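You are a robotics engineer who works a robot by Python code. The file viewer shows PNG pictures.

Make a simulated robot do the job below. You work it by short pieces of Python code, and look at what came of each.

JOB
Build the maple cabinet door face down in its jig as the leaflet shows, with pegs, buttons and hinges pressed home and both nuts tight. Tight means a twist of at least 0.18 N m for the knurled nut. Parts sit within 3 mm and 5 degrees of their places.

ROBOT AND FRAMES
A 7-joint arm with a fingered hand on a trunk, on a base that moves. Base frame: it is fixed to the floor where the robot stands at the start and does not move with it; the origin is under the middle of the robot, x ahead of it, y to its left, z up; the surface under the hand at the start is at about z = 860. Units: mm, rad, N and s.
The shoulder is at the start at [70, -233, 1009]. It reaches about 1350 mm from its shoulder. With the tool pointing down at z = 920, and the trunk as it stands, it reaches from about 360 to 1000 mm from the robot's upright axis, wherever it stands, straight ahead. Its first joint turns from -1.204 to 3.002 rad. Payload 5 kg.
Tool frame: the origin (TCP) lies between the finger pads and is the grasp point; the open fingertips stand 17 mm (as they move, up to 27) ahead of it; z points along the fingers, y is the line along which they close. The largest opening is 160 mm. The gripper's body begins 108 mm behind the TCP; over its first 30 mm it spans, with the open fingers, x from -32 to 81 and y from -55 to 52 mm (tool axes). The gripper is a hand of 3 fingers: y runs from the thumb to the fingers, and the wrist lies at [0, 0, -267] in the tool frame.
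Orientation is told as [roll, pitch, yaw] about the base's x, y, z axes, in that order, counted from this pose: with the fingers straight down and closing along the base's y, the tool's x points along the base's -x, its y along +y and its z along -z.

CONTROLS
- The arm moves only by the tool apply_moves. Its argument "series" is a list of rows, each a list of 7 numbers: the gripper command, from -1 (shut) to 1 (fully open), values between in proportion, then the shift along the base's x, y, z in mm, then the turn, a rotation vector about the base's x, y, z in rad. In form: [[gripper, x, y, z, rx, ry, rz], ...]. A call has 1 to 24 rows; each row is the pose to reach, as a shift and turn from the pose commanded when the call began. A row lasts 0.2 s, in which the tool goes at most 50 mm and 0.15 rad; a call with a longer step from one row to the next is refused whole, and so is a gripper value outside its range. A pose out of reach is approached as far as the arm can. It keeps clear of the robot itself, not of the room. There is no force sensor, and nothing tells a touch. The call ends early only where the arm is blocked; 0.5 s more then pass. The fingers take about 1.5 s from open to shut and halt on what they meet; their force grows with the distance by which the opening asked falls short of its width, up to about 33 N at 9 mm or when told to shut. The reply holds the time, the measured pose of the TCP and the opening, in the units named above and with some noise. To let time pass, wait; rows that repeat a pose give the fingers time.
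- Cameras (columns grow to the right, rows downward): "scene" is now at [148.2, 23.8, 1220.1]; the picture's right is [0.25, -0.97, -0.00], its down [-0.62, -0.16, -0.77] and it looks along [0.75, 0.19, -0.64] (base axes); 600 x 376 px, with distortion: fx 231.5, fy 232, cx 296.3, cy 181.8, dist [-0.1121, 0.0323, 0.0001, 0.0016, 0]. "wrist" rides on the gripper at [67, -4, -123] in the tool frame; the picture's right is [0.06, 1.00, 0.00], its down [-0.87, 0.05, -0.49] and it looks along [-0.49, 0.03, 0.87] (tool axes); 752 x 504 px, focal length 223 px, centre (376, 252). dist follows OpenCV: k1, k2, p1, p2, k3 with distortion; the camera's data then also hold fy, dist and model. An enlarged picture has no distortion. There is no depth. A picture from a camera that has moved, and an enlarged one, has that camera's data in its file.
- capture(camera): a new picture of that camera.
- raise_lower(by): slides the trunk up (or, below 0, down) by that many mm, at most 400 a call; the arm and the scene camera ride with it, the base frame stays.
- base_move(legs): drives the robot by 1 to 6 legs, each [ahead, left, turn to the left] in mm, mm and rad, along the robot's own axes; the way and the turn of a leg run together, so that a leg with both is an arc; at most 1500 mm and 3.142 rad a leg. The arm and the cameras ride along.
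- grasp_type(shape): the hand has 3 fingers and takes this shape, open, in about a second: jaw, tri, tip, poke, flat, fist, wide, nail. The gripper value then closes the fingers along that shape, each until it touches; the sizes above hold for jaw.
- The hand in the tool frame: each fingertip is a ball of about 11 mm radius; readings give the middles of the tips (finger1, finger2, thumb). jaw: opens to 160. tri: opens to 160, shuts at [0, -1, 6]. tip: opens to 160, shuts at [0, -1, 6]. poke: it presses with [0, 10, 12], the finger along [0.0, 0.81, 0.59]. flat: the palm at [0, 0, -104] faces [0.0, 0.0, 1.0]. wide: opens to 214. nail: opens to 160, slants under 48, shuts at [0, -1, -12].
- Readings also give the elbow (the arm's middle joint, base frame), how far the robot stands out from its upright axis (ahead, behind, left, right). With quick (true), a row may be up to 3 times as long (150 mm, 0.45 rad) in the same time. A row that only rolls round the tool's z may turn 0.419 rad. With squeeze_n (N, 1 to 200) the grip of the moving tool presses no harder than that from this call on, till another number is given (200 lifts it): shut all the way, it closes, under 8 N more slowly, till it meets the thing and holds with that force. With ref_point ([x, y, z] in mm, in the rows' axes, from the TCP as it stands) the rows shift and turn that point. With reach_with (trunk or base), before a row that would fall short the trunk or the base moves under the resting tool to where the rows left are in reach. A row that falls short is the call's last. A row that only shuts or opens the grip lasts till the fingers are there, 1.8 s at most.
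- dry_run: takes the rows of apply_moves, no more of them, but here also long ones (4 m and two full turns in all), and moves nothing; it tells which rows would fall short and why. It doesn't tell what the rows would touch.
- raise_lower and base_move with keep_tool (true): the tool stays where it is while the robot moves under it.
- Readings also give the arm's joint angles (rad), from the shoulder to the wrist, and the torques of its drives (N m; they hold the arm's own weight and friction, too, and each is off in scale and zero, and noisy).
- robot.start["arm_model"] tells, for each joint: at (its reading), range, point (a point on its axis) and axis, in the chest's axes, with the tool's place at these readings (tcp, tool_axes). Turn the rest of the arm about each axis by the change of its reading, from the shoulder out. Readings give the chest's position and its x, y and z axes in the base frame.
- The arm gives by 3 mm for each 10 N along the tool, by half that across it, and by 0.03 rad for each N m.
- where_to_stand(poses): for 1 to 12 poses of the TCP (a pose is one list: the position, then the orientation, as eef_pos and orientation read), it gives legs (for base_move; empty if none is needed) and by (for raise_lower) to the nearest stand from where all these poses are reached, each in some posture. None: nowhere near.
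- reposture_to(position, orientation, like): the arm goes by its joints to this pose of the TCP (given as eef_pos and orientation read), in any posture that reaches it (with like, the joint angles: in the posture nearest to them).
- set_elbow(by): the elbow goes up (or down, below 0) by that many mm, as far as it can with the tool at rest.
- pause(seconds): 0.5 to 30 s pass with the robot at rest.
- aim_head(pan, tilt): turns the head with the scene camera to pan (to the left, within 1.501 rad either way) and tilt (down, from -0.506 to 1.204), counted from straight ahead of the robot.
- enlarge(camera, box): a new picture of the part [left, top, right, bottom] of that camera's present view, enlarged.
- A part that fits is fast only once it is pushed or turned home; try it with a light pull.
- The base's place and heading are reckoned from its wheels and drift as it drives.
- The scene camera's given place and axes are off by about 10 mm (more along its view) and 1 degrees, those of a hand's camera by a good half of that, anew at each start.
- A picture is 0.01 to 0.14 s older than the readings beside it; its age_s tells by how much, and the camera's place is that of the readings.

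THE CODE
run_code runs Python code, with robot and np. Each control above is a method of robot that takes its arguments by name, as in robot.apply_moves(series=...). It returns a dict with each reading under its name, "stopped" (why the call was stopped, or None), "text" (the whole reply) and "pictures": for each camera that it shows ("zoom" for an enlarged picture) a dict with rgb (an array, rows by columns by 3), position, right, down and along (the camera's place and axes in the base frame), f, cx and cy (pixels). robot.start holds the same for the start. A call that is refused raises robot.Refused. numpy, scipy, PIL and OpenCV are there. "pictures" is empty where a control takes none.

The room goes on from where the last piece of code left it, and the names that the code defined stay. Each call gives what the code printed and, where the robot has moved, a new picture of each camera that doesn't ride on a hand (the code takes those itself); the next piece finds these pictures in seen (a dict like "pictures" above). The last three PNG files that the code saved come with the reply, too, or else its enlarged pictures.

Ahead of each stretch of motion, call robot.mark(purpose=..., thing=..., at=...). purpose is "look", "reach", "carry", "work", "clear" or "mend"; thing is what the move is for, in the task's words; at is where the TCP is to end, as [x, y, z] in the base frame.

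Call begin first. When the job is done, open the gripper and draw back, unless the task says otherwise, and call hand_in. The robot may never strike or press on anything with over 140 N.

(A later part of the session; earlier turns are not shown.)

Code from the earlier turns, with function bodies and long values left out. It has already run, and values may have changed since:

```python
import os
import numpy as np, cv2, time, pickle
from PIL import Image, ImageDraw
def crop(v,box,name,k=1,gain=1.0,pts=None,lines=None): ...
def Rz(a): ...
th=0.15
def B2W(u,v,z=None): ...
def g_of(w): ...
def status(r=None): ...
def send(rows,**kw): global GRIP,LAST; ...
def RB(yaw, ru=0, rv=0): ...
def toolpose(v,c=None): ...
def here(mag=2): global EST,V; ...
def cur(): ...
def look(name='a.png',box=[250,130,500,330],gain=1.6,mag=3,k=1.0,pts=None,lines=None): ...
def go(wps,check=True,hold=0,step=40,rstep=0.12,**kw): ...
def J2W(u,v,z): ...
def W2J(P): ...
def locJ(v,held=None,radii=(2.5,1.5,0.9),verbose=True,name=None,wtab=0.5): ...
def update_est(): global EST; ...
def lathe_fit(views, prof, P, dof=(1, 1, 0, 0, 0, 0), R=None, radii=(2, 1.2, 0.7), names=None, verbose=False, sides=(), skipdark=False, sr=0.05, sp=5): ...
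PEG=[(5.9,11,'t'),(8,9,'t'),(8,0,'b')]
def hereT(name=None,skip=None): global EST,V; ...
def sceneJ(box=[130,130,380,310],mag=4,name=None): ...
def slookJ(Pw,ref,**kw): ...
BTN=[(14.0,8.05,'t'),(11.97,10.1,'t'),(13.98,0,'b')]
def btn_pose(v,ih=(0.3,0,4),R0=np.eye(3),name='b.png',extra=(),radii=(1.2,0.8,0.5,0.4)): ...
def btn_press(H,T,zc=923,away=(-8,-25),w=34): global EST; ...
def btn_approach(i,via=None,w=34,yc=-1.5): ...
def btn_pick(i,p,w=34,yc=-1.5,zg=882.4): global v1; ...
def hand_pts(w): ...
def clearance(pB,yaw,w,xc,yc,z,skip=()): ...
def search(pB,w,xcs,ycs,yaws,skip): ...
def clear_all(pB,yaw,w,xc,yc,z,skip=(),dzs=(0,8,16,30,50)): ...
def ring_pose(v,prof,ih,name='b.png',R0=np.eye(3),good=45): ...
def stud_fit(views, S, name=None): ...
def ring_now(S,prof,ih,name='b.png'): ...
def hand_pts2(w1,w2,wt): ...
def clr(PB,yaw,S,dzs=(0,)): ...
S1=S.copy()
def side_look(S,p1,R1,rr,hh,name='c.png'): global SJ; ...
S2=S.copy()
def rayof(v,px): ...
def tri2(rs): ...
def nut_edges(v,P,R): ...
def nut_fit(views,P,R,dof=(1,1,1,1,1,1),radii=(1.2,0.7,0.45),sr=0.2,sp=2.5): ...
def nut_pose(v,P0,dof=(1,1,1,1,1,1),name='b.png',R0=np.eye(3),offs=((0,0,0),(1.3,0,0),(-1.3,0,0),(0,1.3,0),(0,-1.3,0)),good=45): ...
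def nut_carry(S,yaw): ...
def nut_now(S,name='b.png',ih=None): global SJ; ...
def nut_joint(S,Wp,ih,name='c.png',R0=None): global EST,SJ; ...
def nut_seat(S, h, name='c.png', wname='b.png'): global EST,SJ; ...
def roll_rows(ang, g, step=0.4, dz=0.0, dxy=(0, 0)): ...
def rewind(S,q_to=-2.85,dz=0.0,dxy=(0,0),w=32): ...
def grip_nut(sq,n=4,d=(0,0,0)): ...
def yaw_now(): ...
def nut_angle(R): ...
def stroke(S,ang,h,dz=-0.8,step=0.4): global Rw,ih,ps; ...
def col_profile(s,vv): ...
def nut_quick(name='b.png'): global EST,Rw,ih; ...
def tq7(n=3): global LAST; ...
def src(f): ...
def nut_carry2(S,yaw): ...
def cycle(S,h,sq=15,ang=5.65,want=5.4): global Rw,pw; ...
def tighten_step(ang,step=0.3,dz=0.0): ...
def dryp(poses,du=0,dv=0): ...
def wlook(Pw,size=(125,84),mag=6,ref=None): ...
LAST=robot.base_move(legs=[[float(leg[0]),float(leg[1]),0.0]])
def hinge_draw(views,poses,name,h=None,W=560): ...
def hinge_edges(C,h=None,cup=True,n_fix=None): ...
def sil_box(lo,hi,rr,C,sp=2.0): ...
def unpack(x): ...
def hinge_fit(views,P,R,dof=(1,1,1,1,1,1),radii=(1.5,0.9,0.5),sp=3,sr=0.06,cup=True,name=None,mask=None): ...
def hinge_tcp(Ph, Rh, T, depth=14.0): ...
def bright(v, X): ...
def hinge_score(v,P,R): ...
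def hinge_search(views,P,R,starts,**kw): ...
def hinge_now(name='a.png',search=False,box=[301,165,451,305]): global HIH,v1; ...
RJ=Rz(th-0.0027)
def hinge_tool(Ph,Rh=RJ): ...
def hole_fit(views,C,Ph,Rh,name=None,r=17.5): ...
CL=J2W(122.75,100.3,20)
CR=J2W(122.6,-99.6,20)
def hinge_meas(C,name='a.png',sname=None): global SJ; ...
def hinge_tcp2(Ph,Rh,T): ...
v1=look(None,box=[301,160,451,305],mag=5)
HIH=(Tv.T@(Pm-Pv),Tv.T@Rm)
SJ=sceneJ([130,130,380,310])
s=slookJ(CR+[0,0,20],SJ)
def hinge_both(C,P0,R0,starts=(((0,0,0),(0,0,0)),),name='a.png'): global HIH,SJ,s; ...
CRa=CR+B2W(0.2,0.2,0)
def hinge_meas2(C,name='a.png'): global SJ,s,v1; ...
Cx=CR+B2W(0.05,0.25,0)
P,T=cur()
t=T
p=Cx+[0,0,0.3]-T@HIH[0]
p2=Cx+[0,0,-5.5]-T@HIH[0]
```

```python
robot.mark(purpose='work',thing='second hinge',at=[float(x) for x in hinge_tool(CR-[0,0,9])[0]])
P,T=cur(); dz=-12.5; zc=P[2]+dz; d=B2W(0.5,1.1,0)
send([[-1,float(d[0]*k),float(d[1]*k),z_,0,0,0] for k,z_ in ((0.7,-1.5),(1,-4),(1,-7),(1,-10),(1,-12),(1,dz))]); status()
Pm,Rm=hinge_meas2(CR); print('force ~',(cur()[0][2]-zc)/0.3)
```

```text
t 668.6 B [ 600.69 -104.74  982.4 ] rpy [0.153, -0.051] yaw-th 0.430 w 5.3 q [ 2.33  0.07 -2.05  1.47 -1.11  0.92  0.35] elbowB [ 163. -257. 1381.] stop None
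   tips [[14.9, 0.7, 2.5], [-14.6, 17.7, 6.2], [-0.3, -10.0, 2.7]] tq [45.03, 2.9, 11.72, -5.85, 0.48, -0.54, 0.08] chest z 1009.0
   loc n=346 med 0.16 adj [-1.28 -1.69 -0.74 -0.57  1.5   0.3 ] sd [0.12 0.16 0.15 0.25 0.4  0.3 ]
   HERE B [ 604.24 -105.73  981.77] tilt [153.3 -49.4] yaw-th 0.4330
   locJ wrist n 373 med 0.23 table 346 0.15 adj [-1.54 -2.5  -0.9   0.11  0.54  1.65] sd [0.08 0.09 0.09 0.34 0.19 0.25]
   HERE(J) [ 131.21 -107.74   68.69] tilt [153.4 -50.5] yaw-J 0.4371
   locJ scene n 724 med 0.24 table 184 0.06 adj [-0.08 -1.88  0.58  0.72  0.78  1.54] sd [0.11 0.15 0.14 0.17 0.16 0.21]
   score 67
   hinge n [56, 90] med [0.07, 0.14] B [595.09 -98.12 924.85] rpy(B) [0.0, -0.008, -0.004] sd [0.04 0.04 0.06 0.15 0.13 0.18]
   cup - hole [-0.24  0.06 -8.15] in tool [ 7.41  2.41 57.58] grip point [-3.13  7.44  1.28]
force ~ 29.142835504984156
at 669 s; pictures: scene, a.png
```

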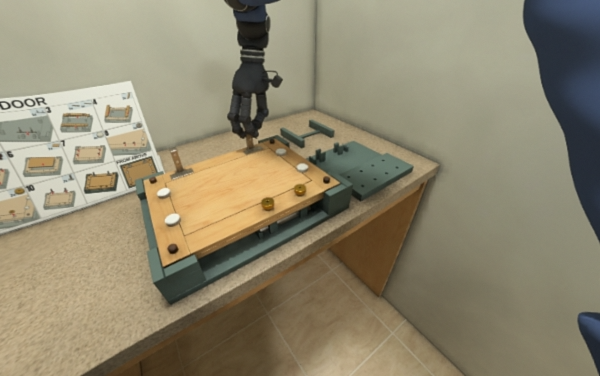

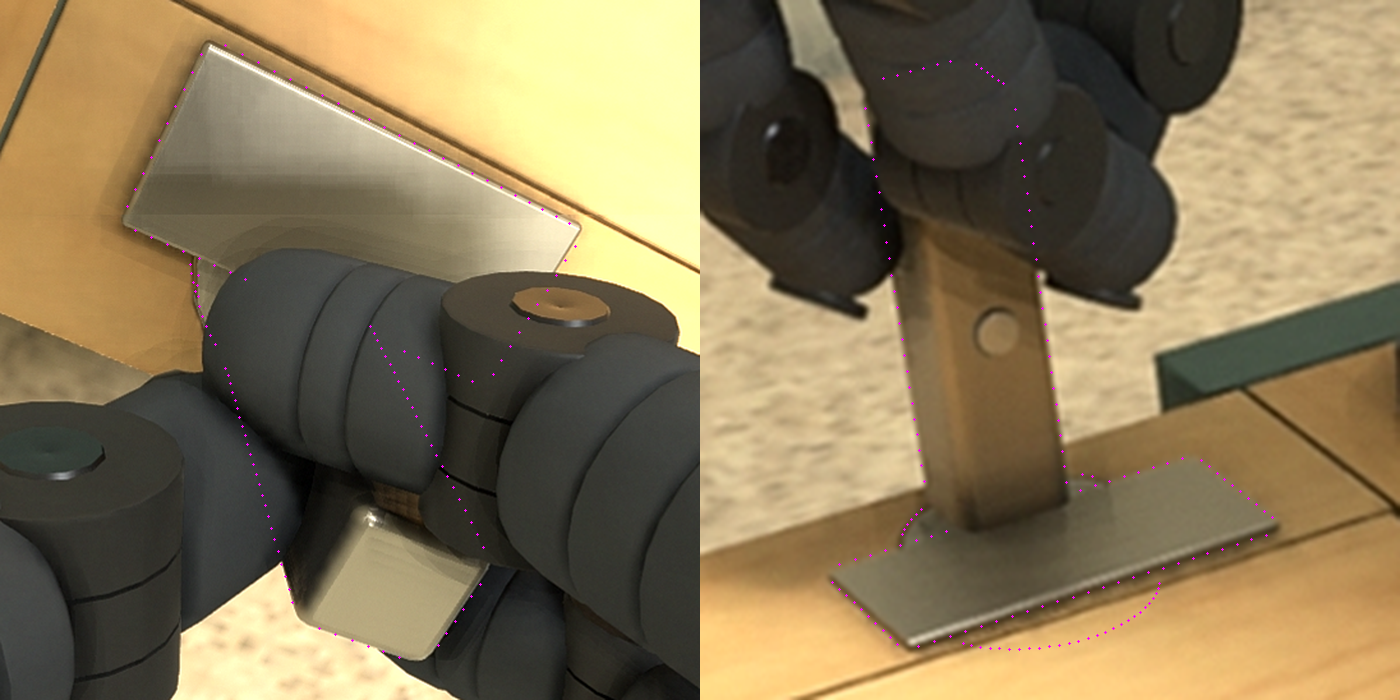

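```python
zn=cur()[0][2]; up=zn-zc+3.0
send([[-1,0,0,z_,0,0,0] for z_ in (up*0.3,up*0.65,up*0.9,up)]); status(); zc+=up
Pm,Rm=hinge_meas2(CR); print('force ~',(cur()[0][2]-zc)/0.3)
```

```text
t 669.6 B [ 602.16 -105.07  983.1 ] rpy [0.152, -0.046] yaw-th 0.431 w 4.0 q [ 2.33  0.07 -2.05  1.47 -1.11  0.92  0.34] elbowB [ 164. -254. 1383.] stop None
   tips [[15.0, -1.2, 2.3], [-14.9, 17.8, 6.9], [-0.2, -9.8, 3.0]] tq [65.45, 7.77, 25.18, -14.95, 1.31, 0.52, 0.0] chest z 1008.2
   loc n=352 med 0.15 adj [ 0.88 -1.61  0.9  -0.74  1.24  0.09] sd [0.12 0.15 0.15 0.27 0.39 0.3 ]
   HERE B [ 604.24 -105.19  983.51] tilt [154.6 -44.9] yaw-th 0.4333
   locJ wrist n 377 med 0.23 table 352 0.17 adj [ 0.63 -2.63  0.75  0.28  0.41  1.69] sd [0.09 0.08 0.09 0.34 0.2  0.25]
   HERE(J) [ 131.17 -107.35   70.47] tilt [155.  -46.2] yaw-J 0.4376
   locJ scene n 739 med 0.25 table 185 0.07 adj [-0.18 -1.84  0.44  0.67  0.63  1.37] sd [0.11 0.15 0.13 0.17 0.16 0.2 ]
   score 59
   hinge n [49, 86] med [0.05, 0.22] B [595.53 -97.86 925.26] rpy(B) [0.005, -0.014, 0.012] sd [0.04 0.04 0.07 0.16 0.13 0.19]
   cup - hole [ 0.2   0.32 -7.74] in tool [ 6.84  1.79 58.94] grip point [-3.08  6.96  2.54]
force ~ -4.080086686449249
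at 670 s; pictures: scene, a.png
```

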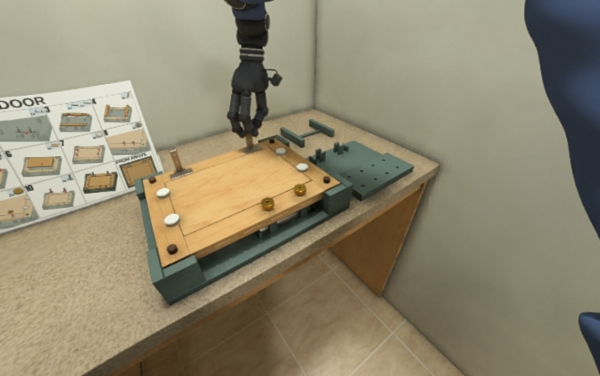

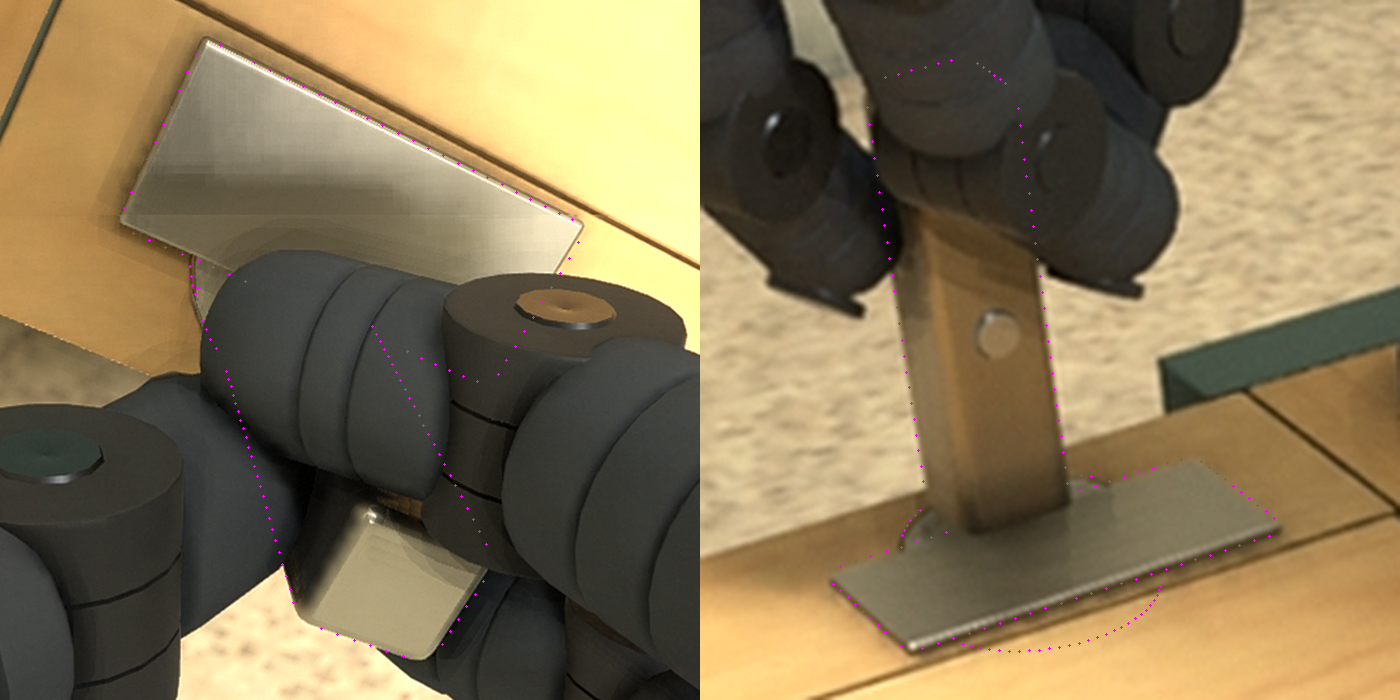

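```python
HR=(Pm.copy(),Rm.copy()); P,T=cur(); END=B2W(440,-110,1120)
robot.mark(purpose='clear',thing='second hinge',at=[float(x) for x in END])
send([[g_of(20),0,0,-1.3,0,0,0],[g_of(44),0,0,-1.3,0,0,0]]); status(); EST=None
assert LAST['width']>35
P,T=cur()
go([(P+[0,0,32],T,g_of(52),18),(P+[0,0,70]+B2W(-25,0,0),RB(0.3,0.08,0),g_of(100),32),(END,RB(0.05),1.0,38)])
here(); locJ(V,name='a.png'); update_est(); SJ=sceneJ([130,130,380,310]); crop(SJ,[0,0,SJ.img.shape[1],SJ.img.shape[0]],'b.png',1.3,gain=1.4)
```

```text
t 671.1 B [ 601.52 -103.25  984.3 ] rpy [0.15, -0.045] yaw-th 0.431 w 44.5 q [ 2.33  0.07 -2.05  1.47 -1.12  0.93  0.34] elbowB [ 162. -254. 1383.] stop None
   tips [[15.3, 33.7, 6.4], [-14.8, 33.2, 6.9], [-0.7, -33.3, 6.1]] tq [59.41, 9.22, 18.54, -13.47, 0.44, -0.04, -0.04] chest z 1008.8
t 673.5 B [ 438.07 -109.39 1120.1 ] rpy [0.0, 0.006] yaw-th 0.047 w 153.5 q [ 2.62  0.23 -1.99  1.74 -1.28  0.97  0.73] elbowB [   4. -242. 1480.] stop None
   tips [[15.6, 89.7, 5.4], [-14.9, 89.3, 4.8], [0.1, -89.4, 5.3]] tq [44.51, 5.66, 14.75, -15.21, 0.15, -0.21, -0.12] chest z 1008.4
   loc n=1162 med 0.19 adj [-0.97  1.91  1.19  1.24 -0.98  1.62] sd [0.09 0.11 0.05 0.12 0.16 0.1 ]
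   HERE B [ 441.06 -109.59 1119.87] tilt [-0.9  6.2] yaw-th 0.0490
   locJ wrist n 659 med 0.34 table 1162 0.21 adj [-1.24  0.27  1.2   2.97 -1.22  3.3 ] sd [0.12 0.12 0.08 0.24 0.27 0.23]
   HERE(J) [ -32.09 -112.67  206.94] tilt [0.7 5.7] yaw-J 0.0534
   locJ scene n 729 med 0.26 table 189 0.07 adj [-0.07 -1.75  0.36  0.66  0.63  1.36] sd [0.11 0.16 0.14 0.17 0.16 0.21]
at 674 s; pictures: scene, a.png, b.png
```

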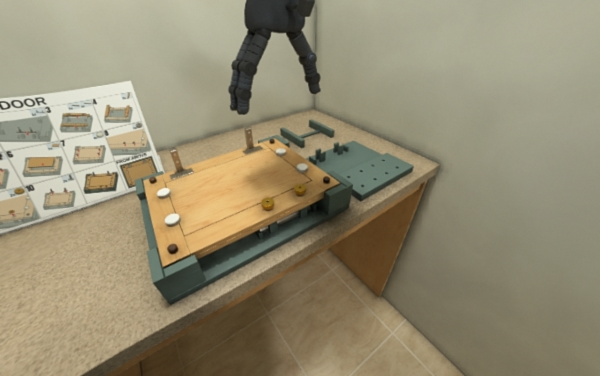

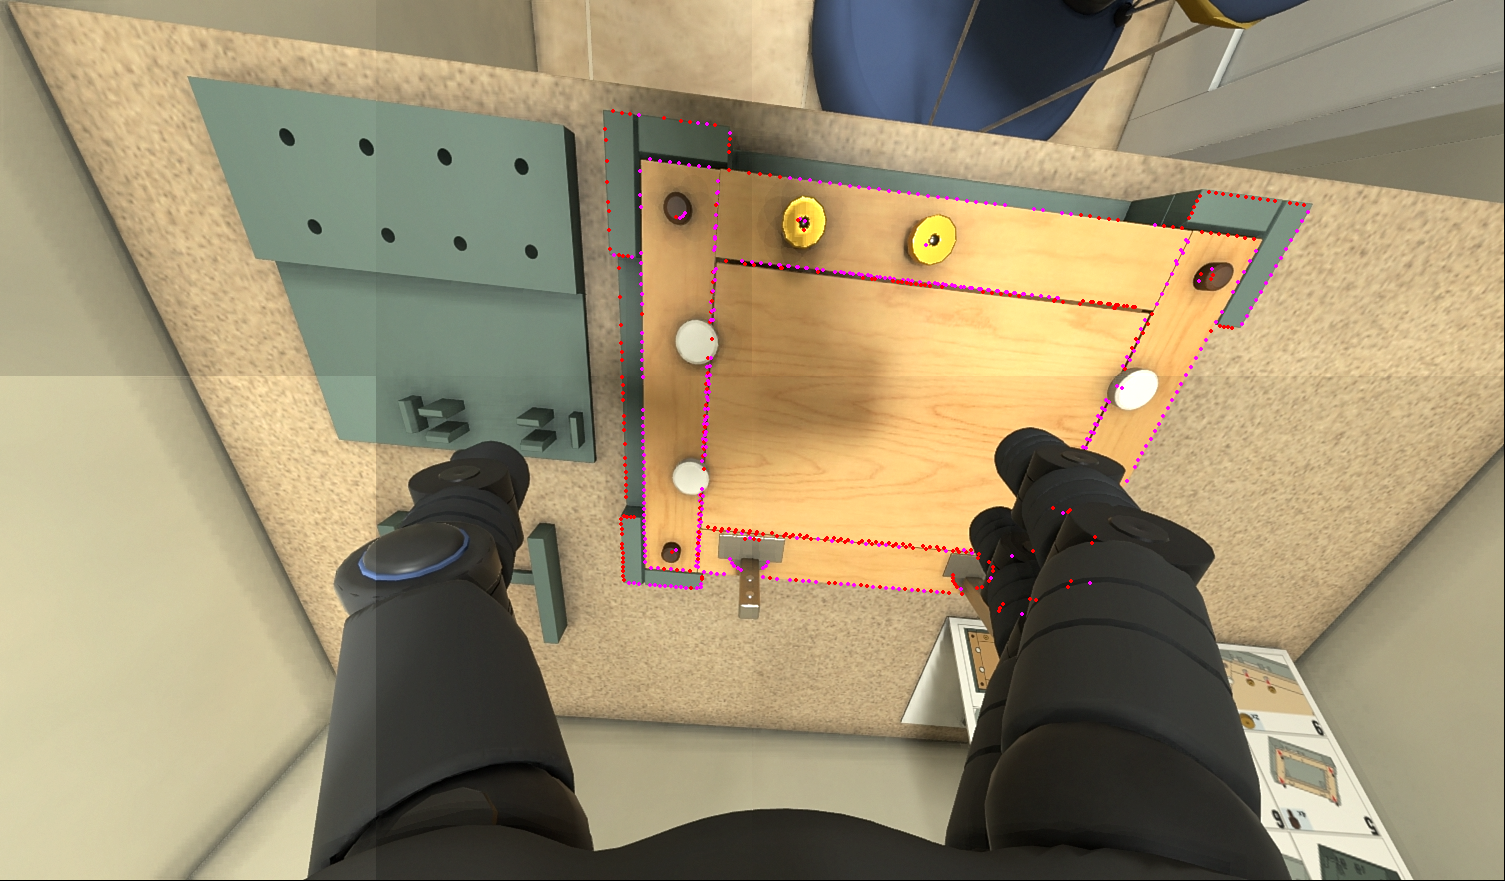

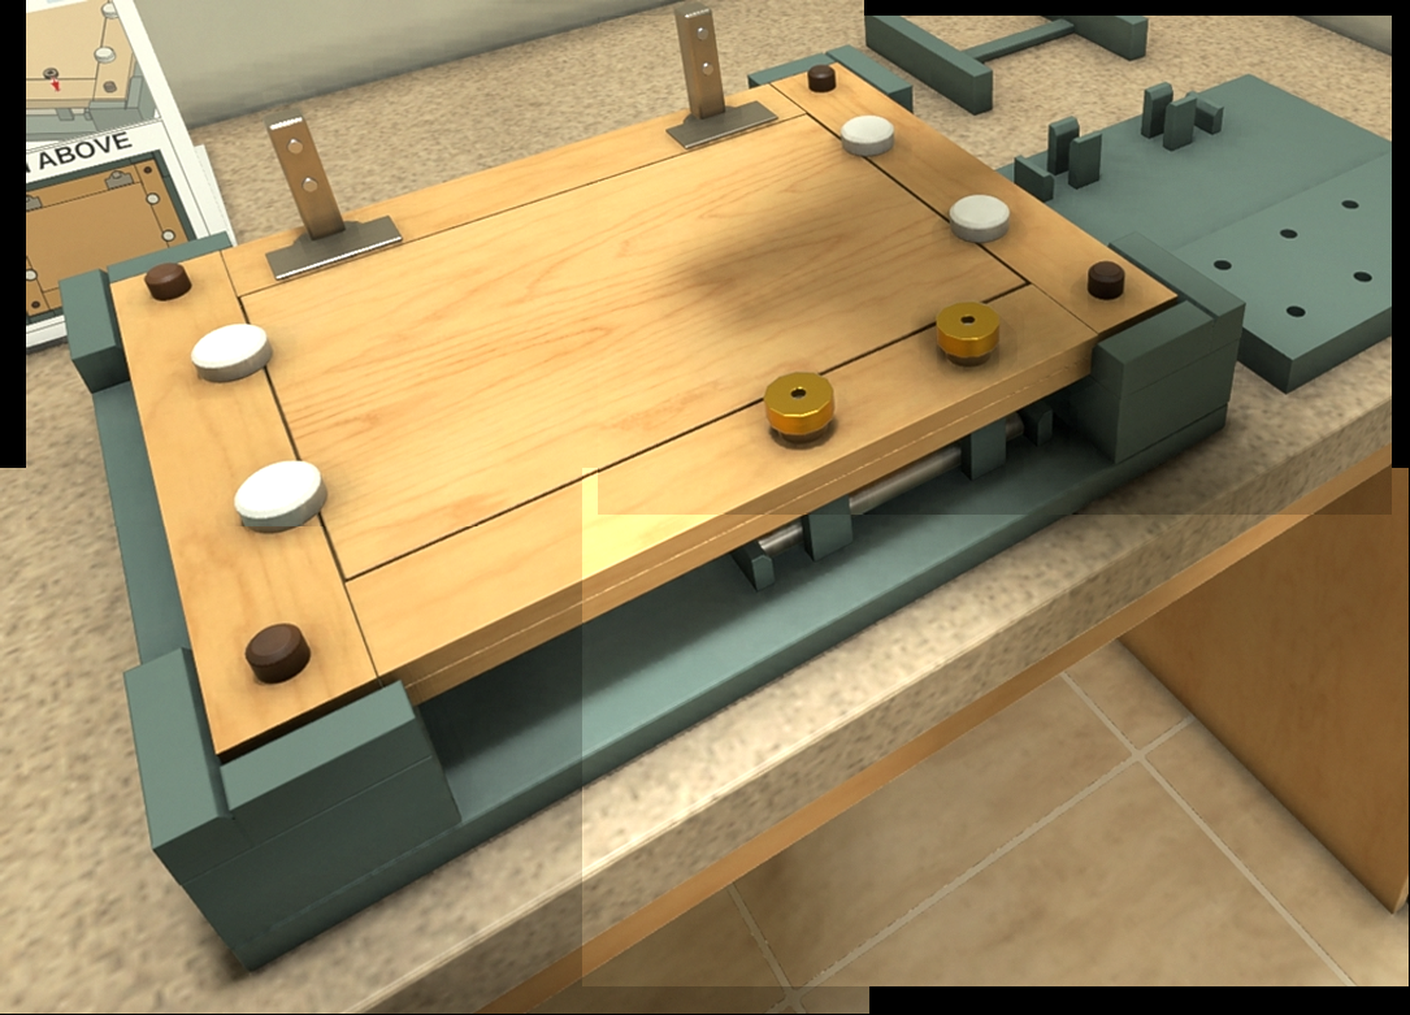

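```python
print(PEG,BTN)
tiles=[]
def tile(s,Pw,half=22,W=330):
    uv=s.proj(np.asarray(Pw)[None])[0]; n=int(half*s.f/((Pw-s.pos)@s.R[2])); lo=(uv-n).astype(int); return crop(s,[*lo,*(lo+2*n)],'_t.png',W/(2*n),1.35).resize((W,W))
for sx in (-1,1):
    for sy in (1,-1):
        Pp=J2W(122.5*sx,168*sy+0.2*sx,20); s=slookJ(Pp,SJ); p,_=lathe_fit([s],PEG,Pp,dof=(0,1,1,0,0,0),radii=(1.2,0.7)); print('peg',sx,sy,W2J(p)); tiles.append(tile(s,Pp+[0,0,5],17))
for sx in (-1,1):
    for sy in (1,-1):
        Pp=J2W(50*sx,153.4*sy,20); s=slookJ(Pp,SJ); p,_=lathe_fit([s],BTN,Pp,dof=(0,1,1,0,0,0),radii=(1.2,0.7)); print('button',sx,sy,W2J(p)); tiles.append(tile(s,Pp+[0,0,5],24))
for S_,a_ in ((S1,4.8),(S2,11.6)):
    s=slookJ(S_,SJ); r=nut_fit([s],S_+[0,0,5],Rz(np.radians(a_)+th),dof=(0,1,1,0,0,0),radii=(1.2,0.8,0.5)); print('nut - stud',W2J(r[0])-W2J(S_)); tiles.append(tile(s,S_+[0,0,8],24))
for C_ in (CL,CR):
    s=slookJ(C_+[0,0,20],SJ); p,r=hinge_fit([s],C_-[0,0,8.5],RJ,dof=(0,1,1,1,0,1),radii=(1.2,0.7),cup=False); print(W2J(p)-W2J(C_)); tiles.append(tile(s,C_+[0,0,20],48))
os.remove('_t.png'); o=Image.new('RGB',(1320,990)); [o.paste(im,(330*(i%4),330*(i//4))) for i,im in enumerate(tiles)]; o.save('a.png')
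w=wlook(CR+[0,0,10],size=(90,70),mag=6); hinge_fit([w],CR-[0,0,9],RJ,dof=(1,1,0,0,0,1),radii=(1.5,0.9,0.5),name='b.png')
```

```text
[(5.9, 11, 't'), (8, 9, 't'), (8, 0, 'b')] [(14.0, 8.05, 't'), (11.97, 10.1, 't'), (13.98, 0, 'b')]
peg -1 1 [-122.52  167.7    20.93]
peg -1 -1 [-122.45 -167.86   19.77]
peg 1 1 [122.47 168.02  20.54]
peg 1 -1 [ 122.61 -167.06   20.3 ]
button -1 1 [-50.05 153.07  20.58]
button -1 -1 [ -49.86 -152.48   20.25]
button 1 1 [ 49.97 153.17  20.52]
button 1 -1 [  50.08 -152.85   20.03]
nut - stud [0.04 0.28 5.22]
nut - stud [0.05 0.37 4.58]
   hinge n [97] med [0.11] B [596.02 101.66 925.1 ] rpy(B) [-0.004, -0.0, -0.017] sd [0.07 0.06 0.2  0.44]
[-0.   -0.05 -7.9 ]
   hinge n [96] med [0.06] B [595.33 -97.94 924.9 ] rpy(B) [0.002, 0.0, -0.017] sd [0.08 0.08 0.22 0.57]
[ 0.    0.24 -8.1 ]
   hinge n [121] med [0.06] B [596.6  -97.99 924.  ] rpy(B) [0.0, 0.0, 0.015] sd [0.03 0.02 0.14]
at 674 s; pictures: a.png, b.png
```

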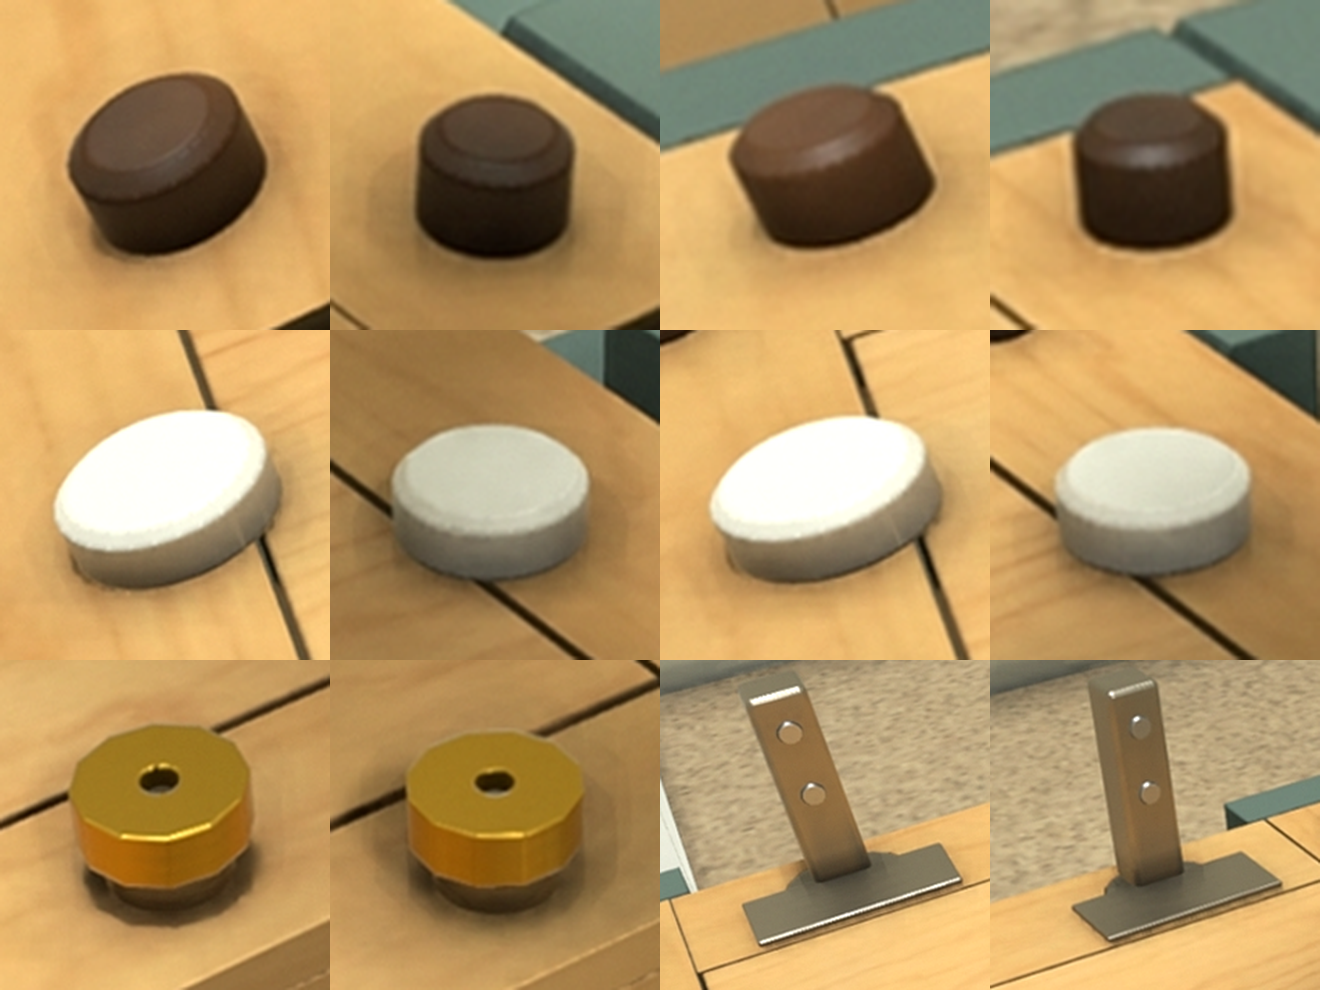

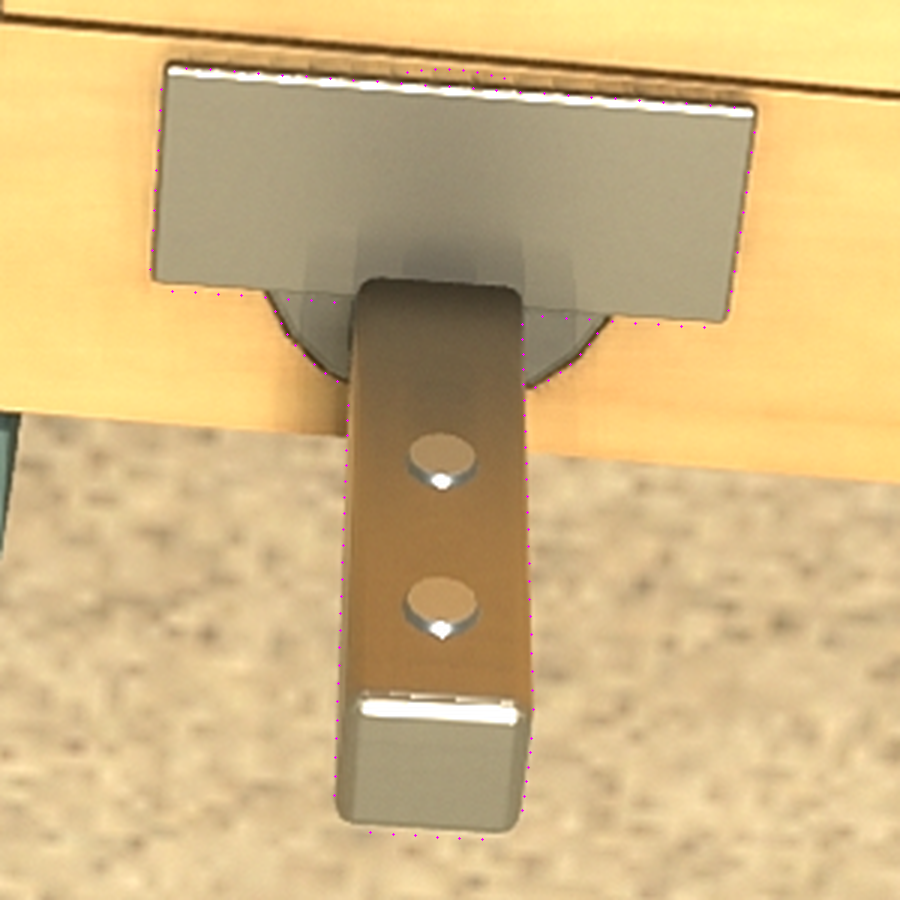

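Request:
hand_in()

```text
Handed in.
```

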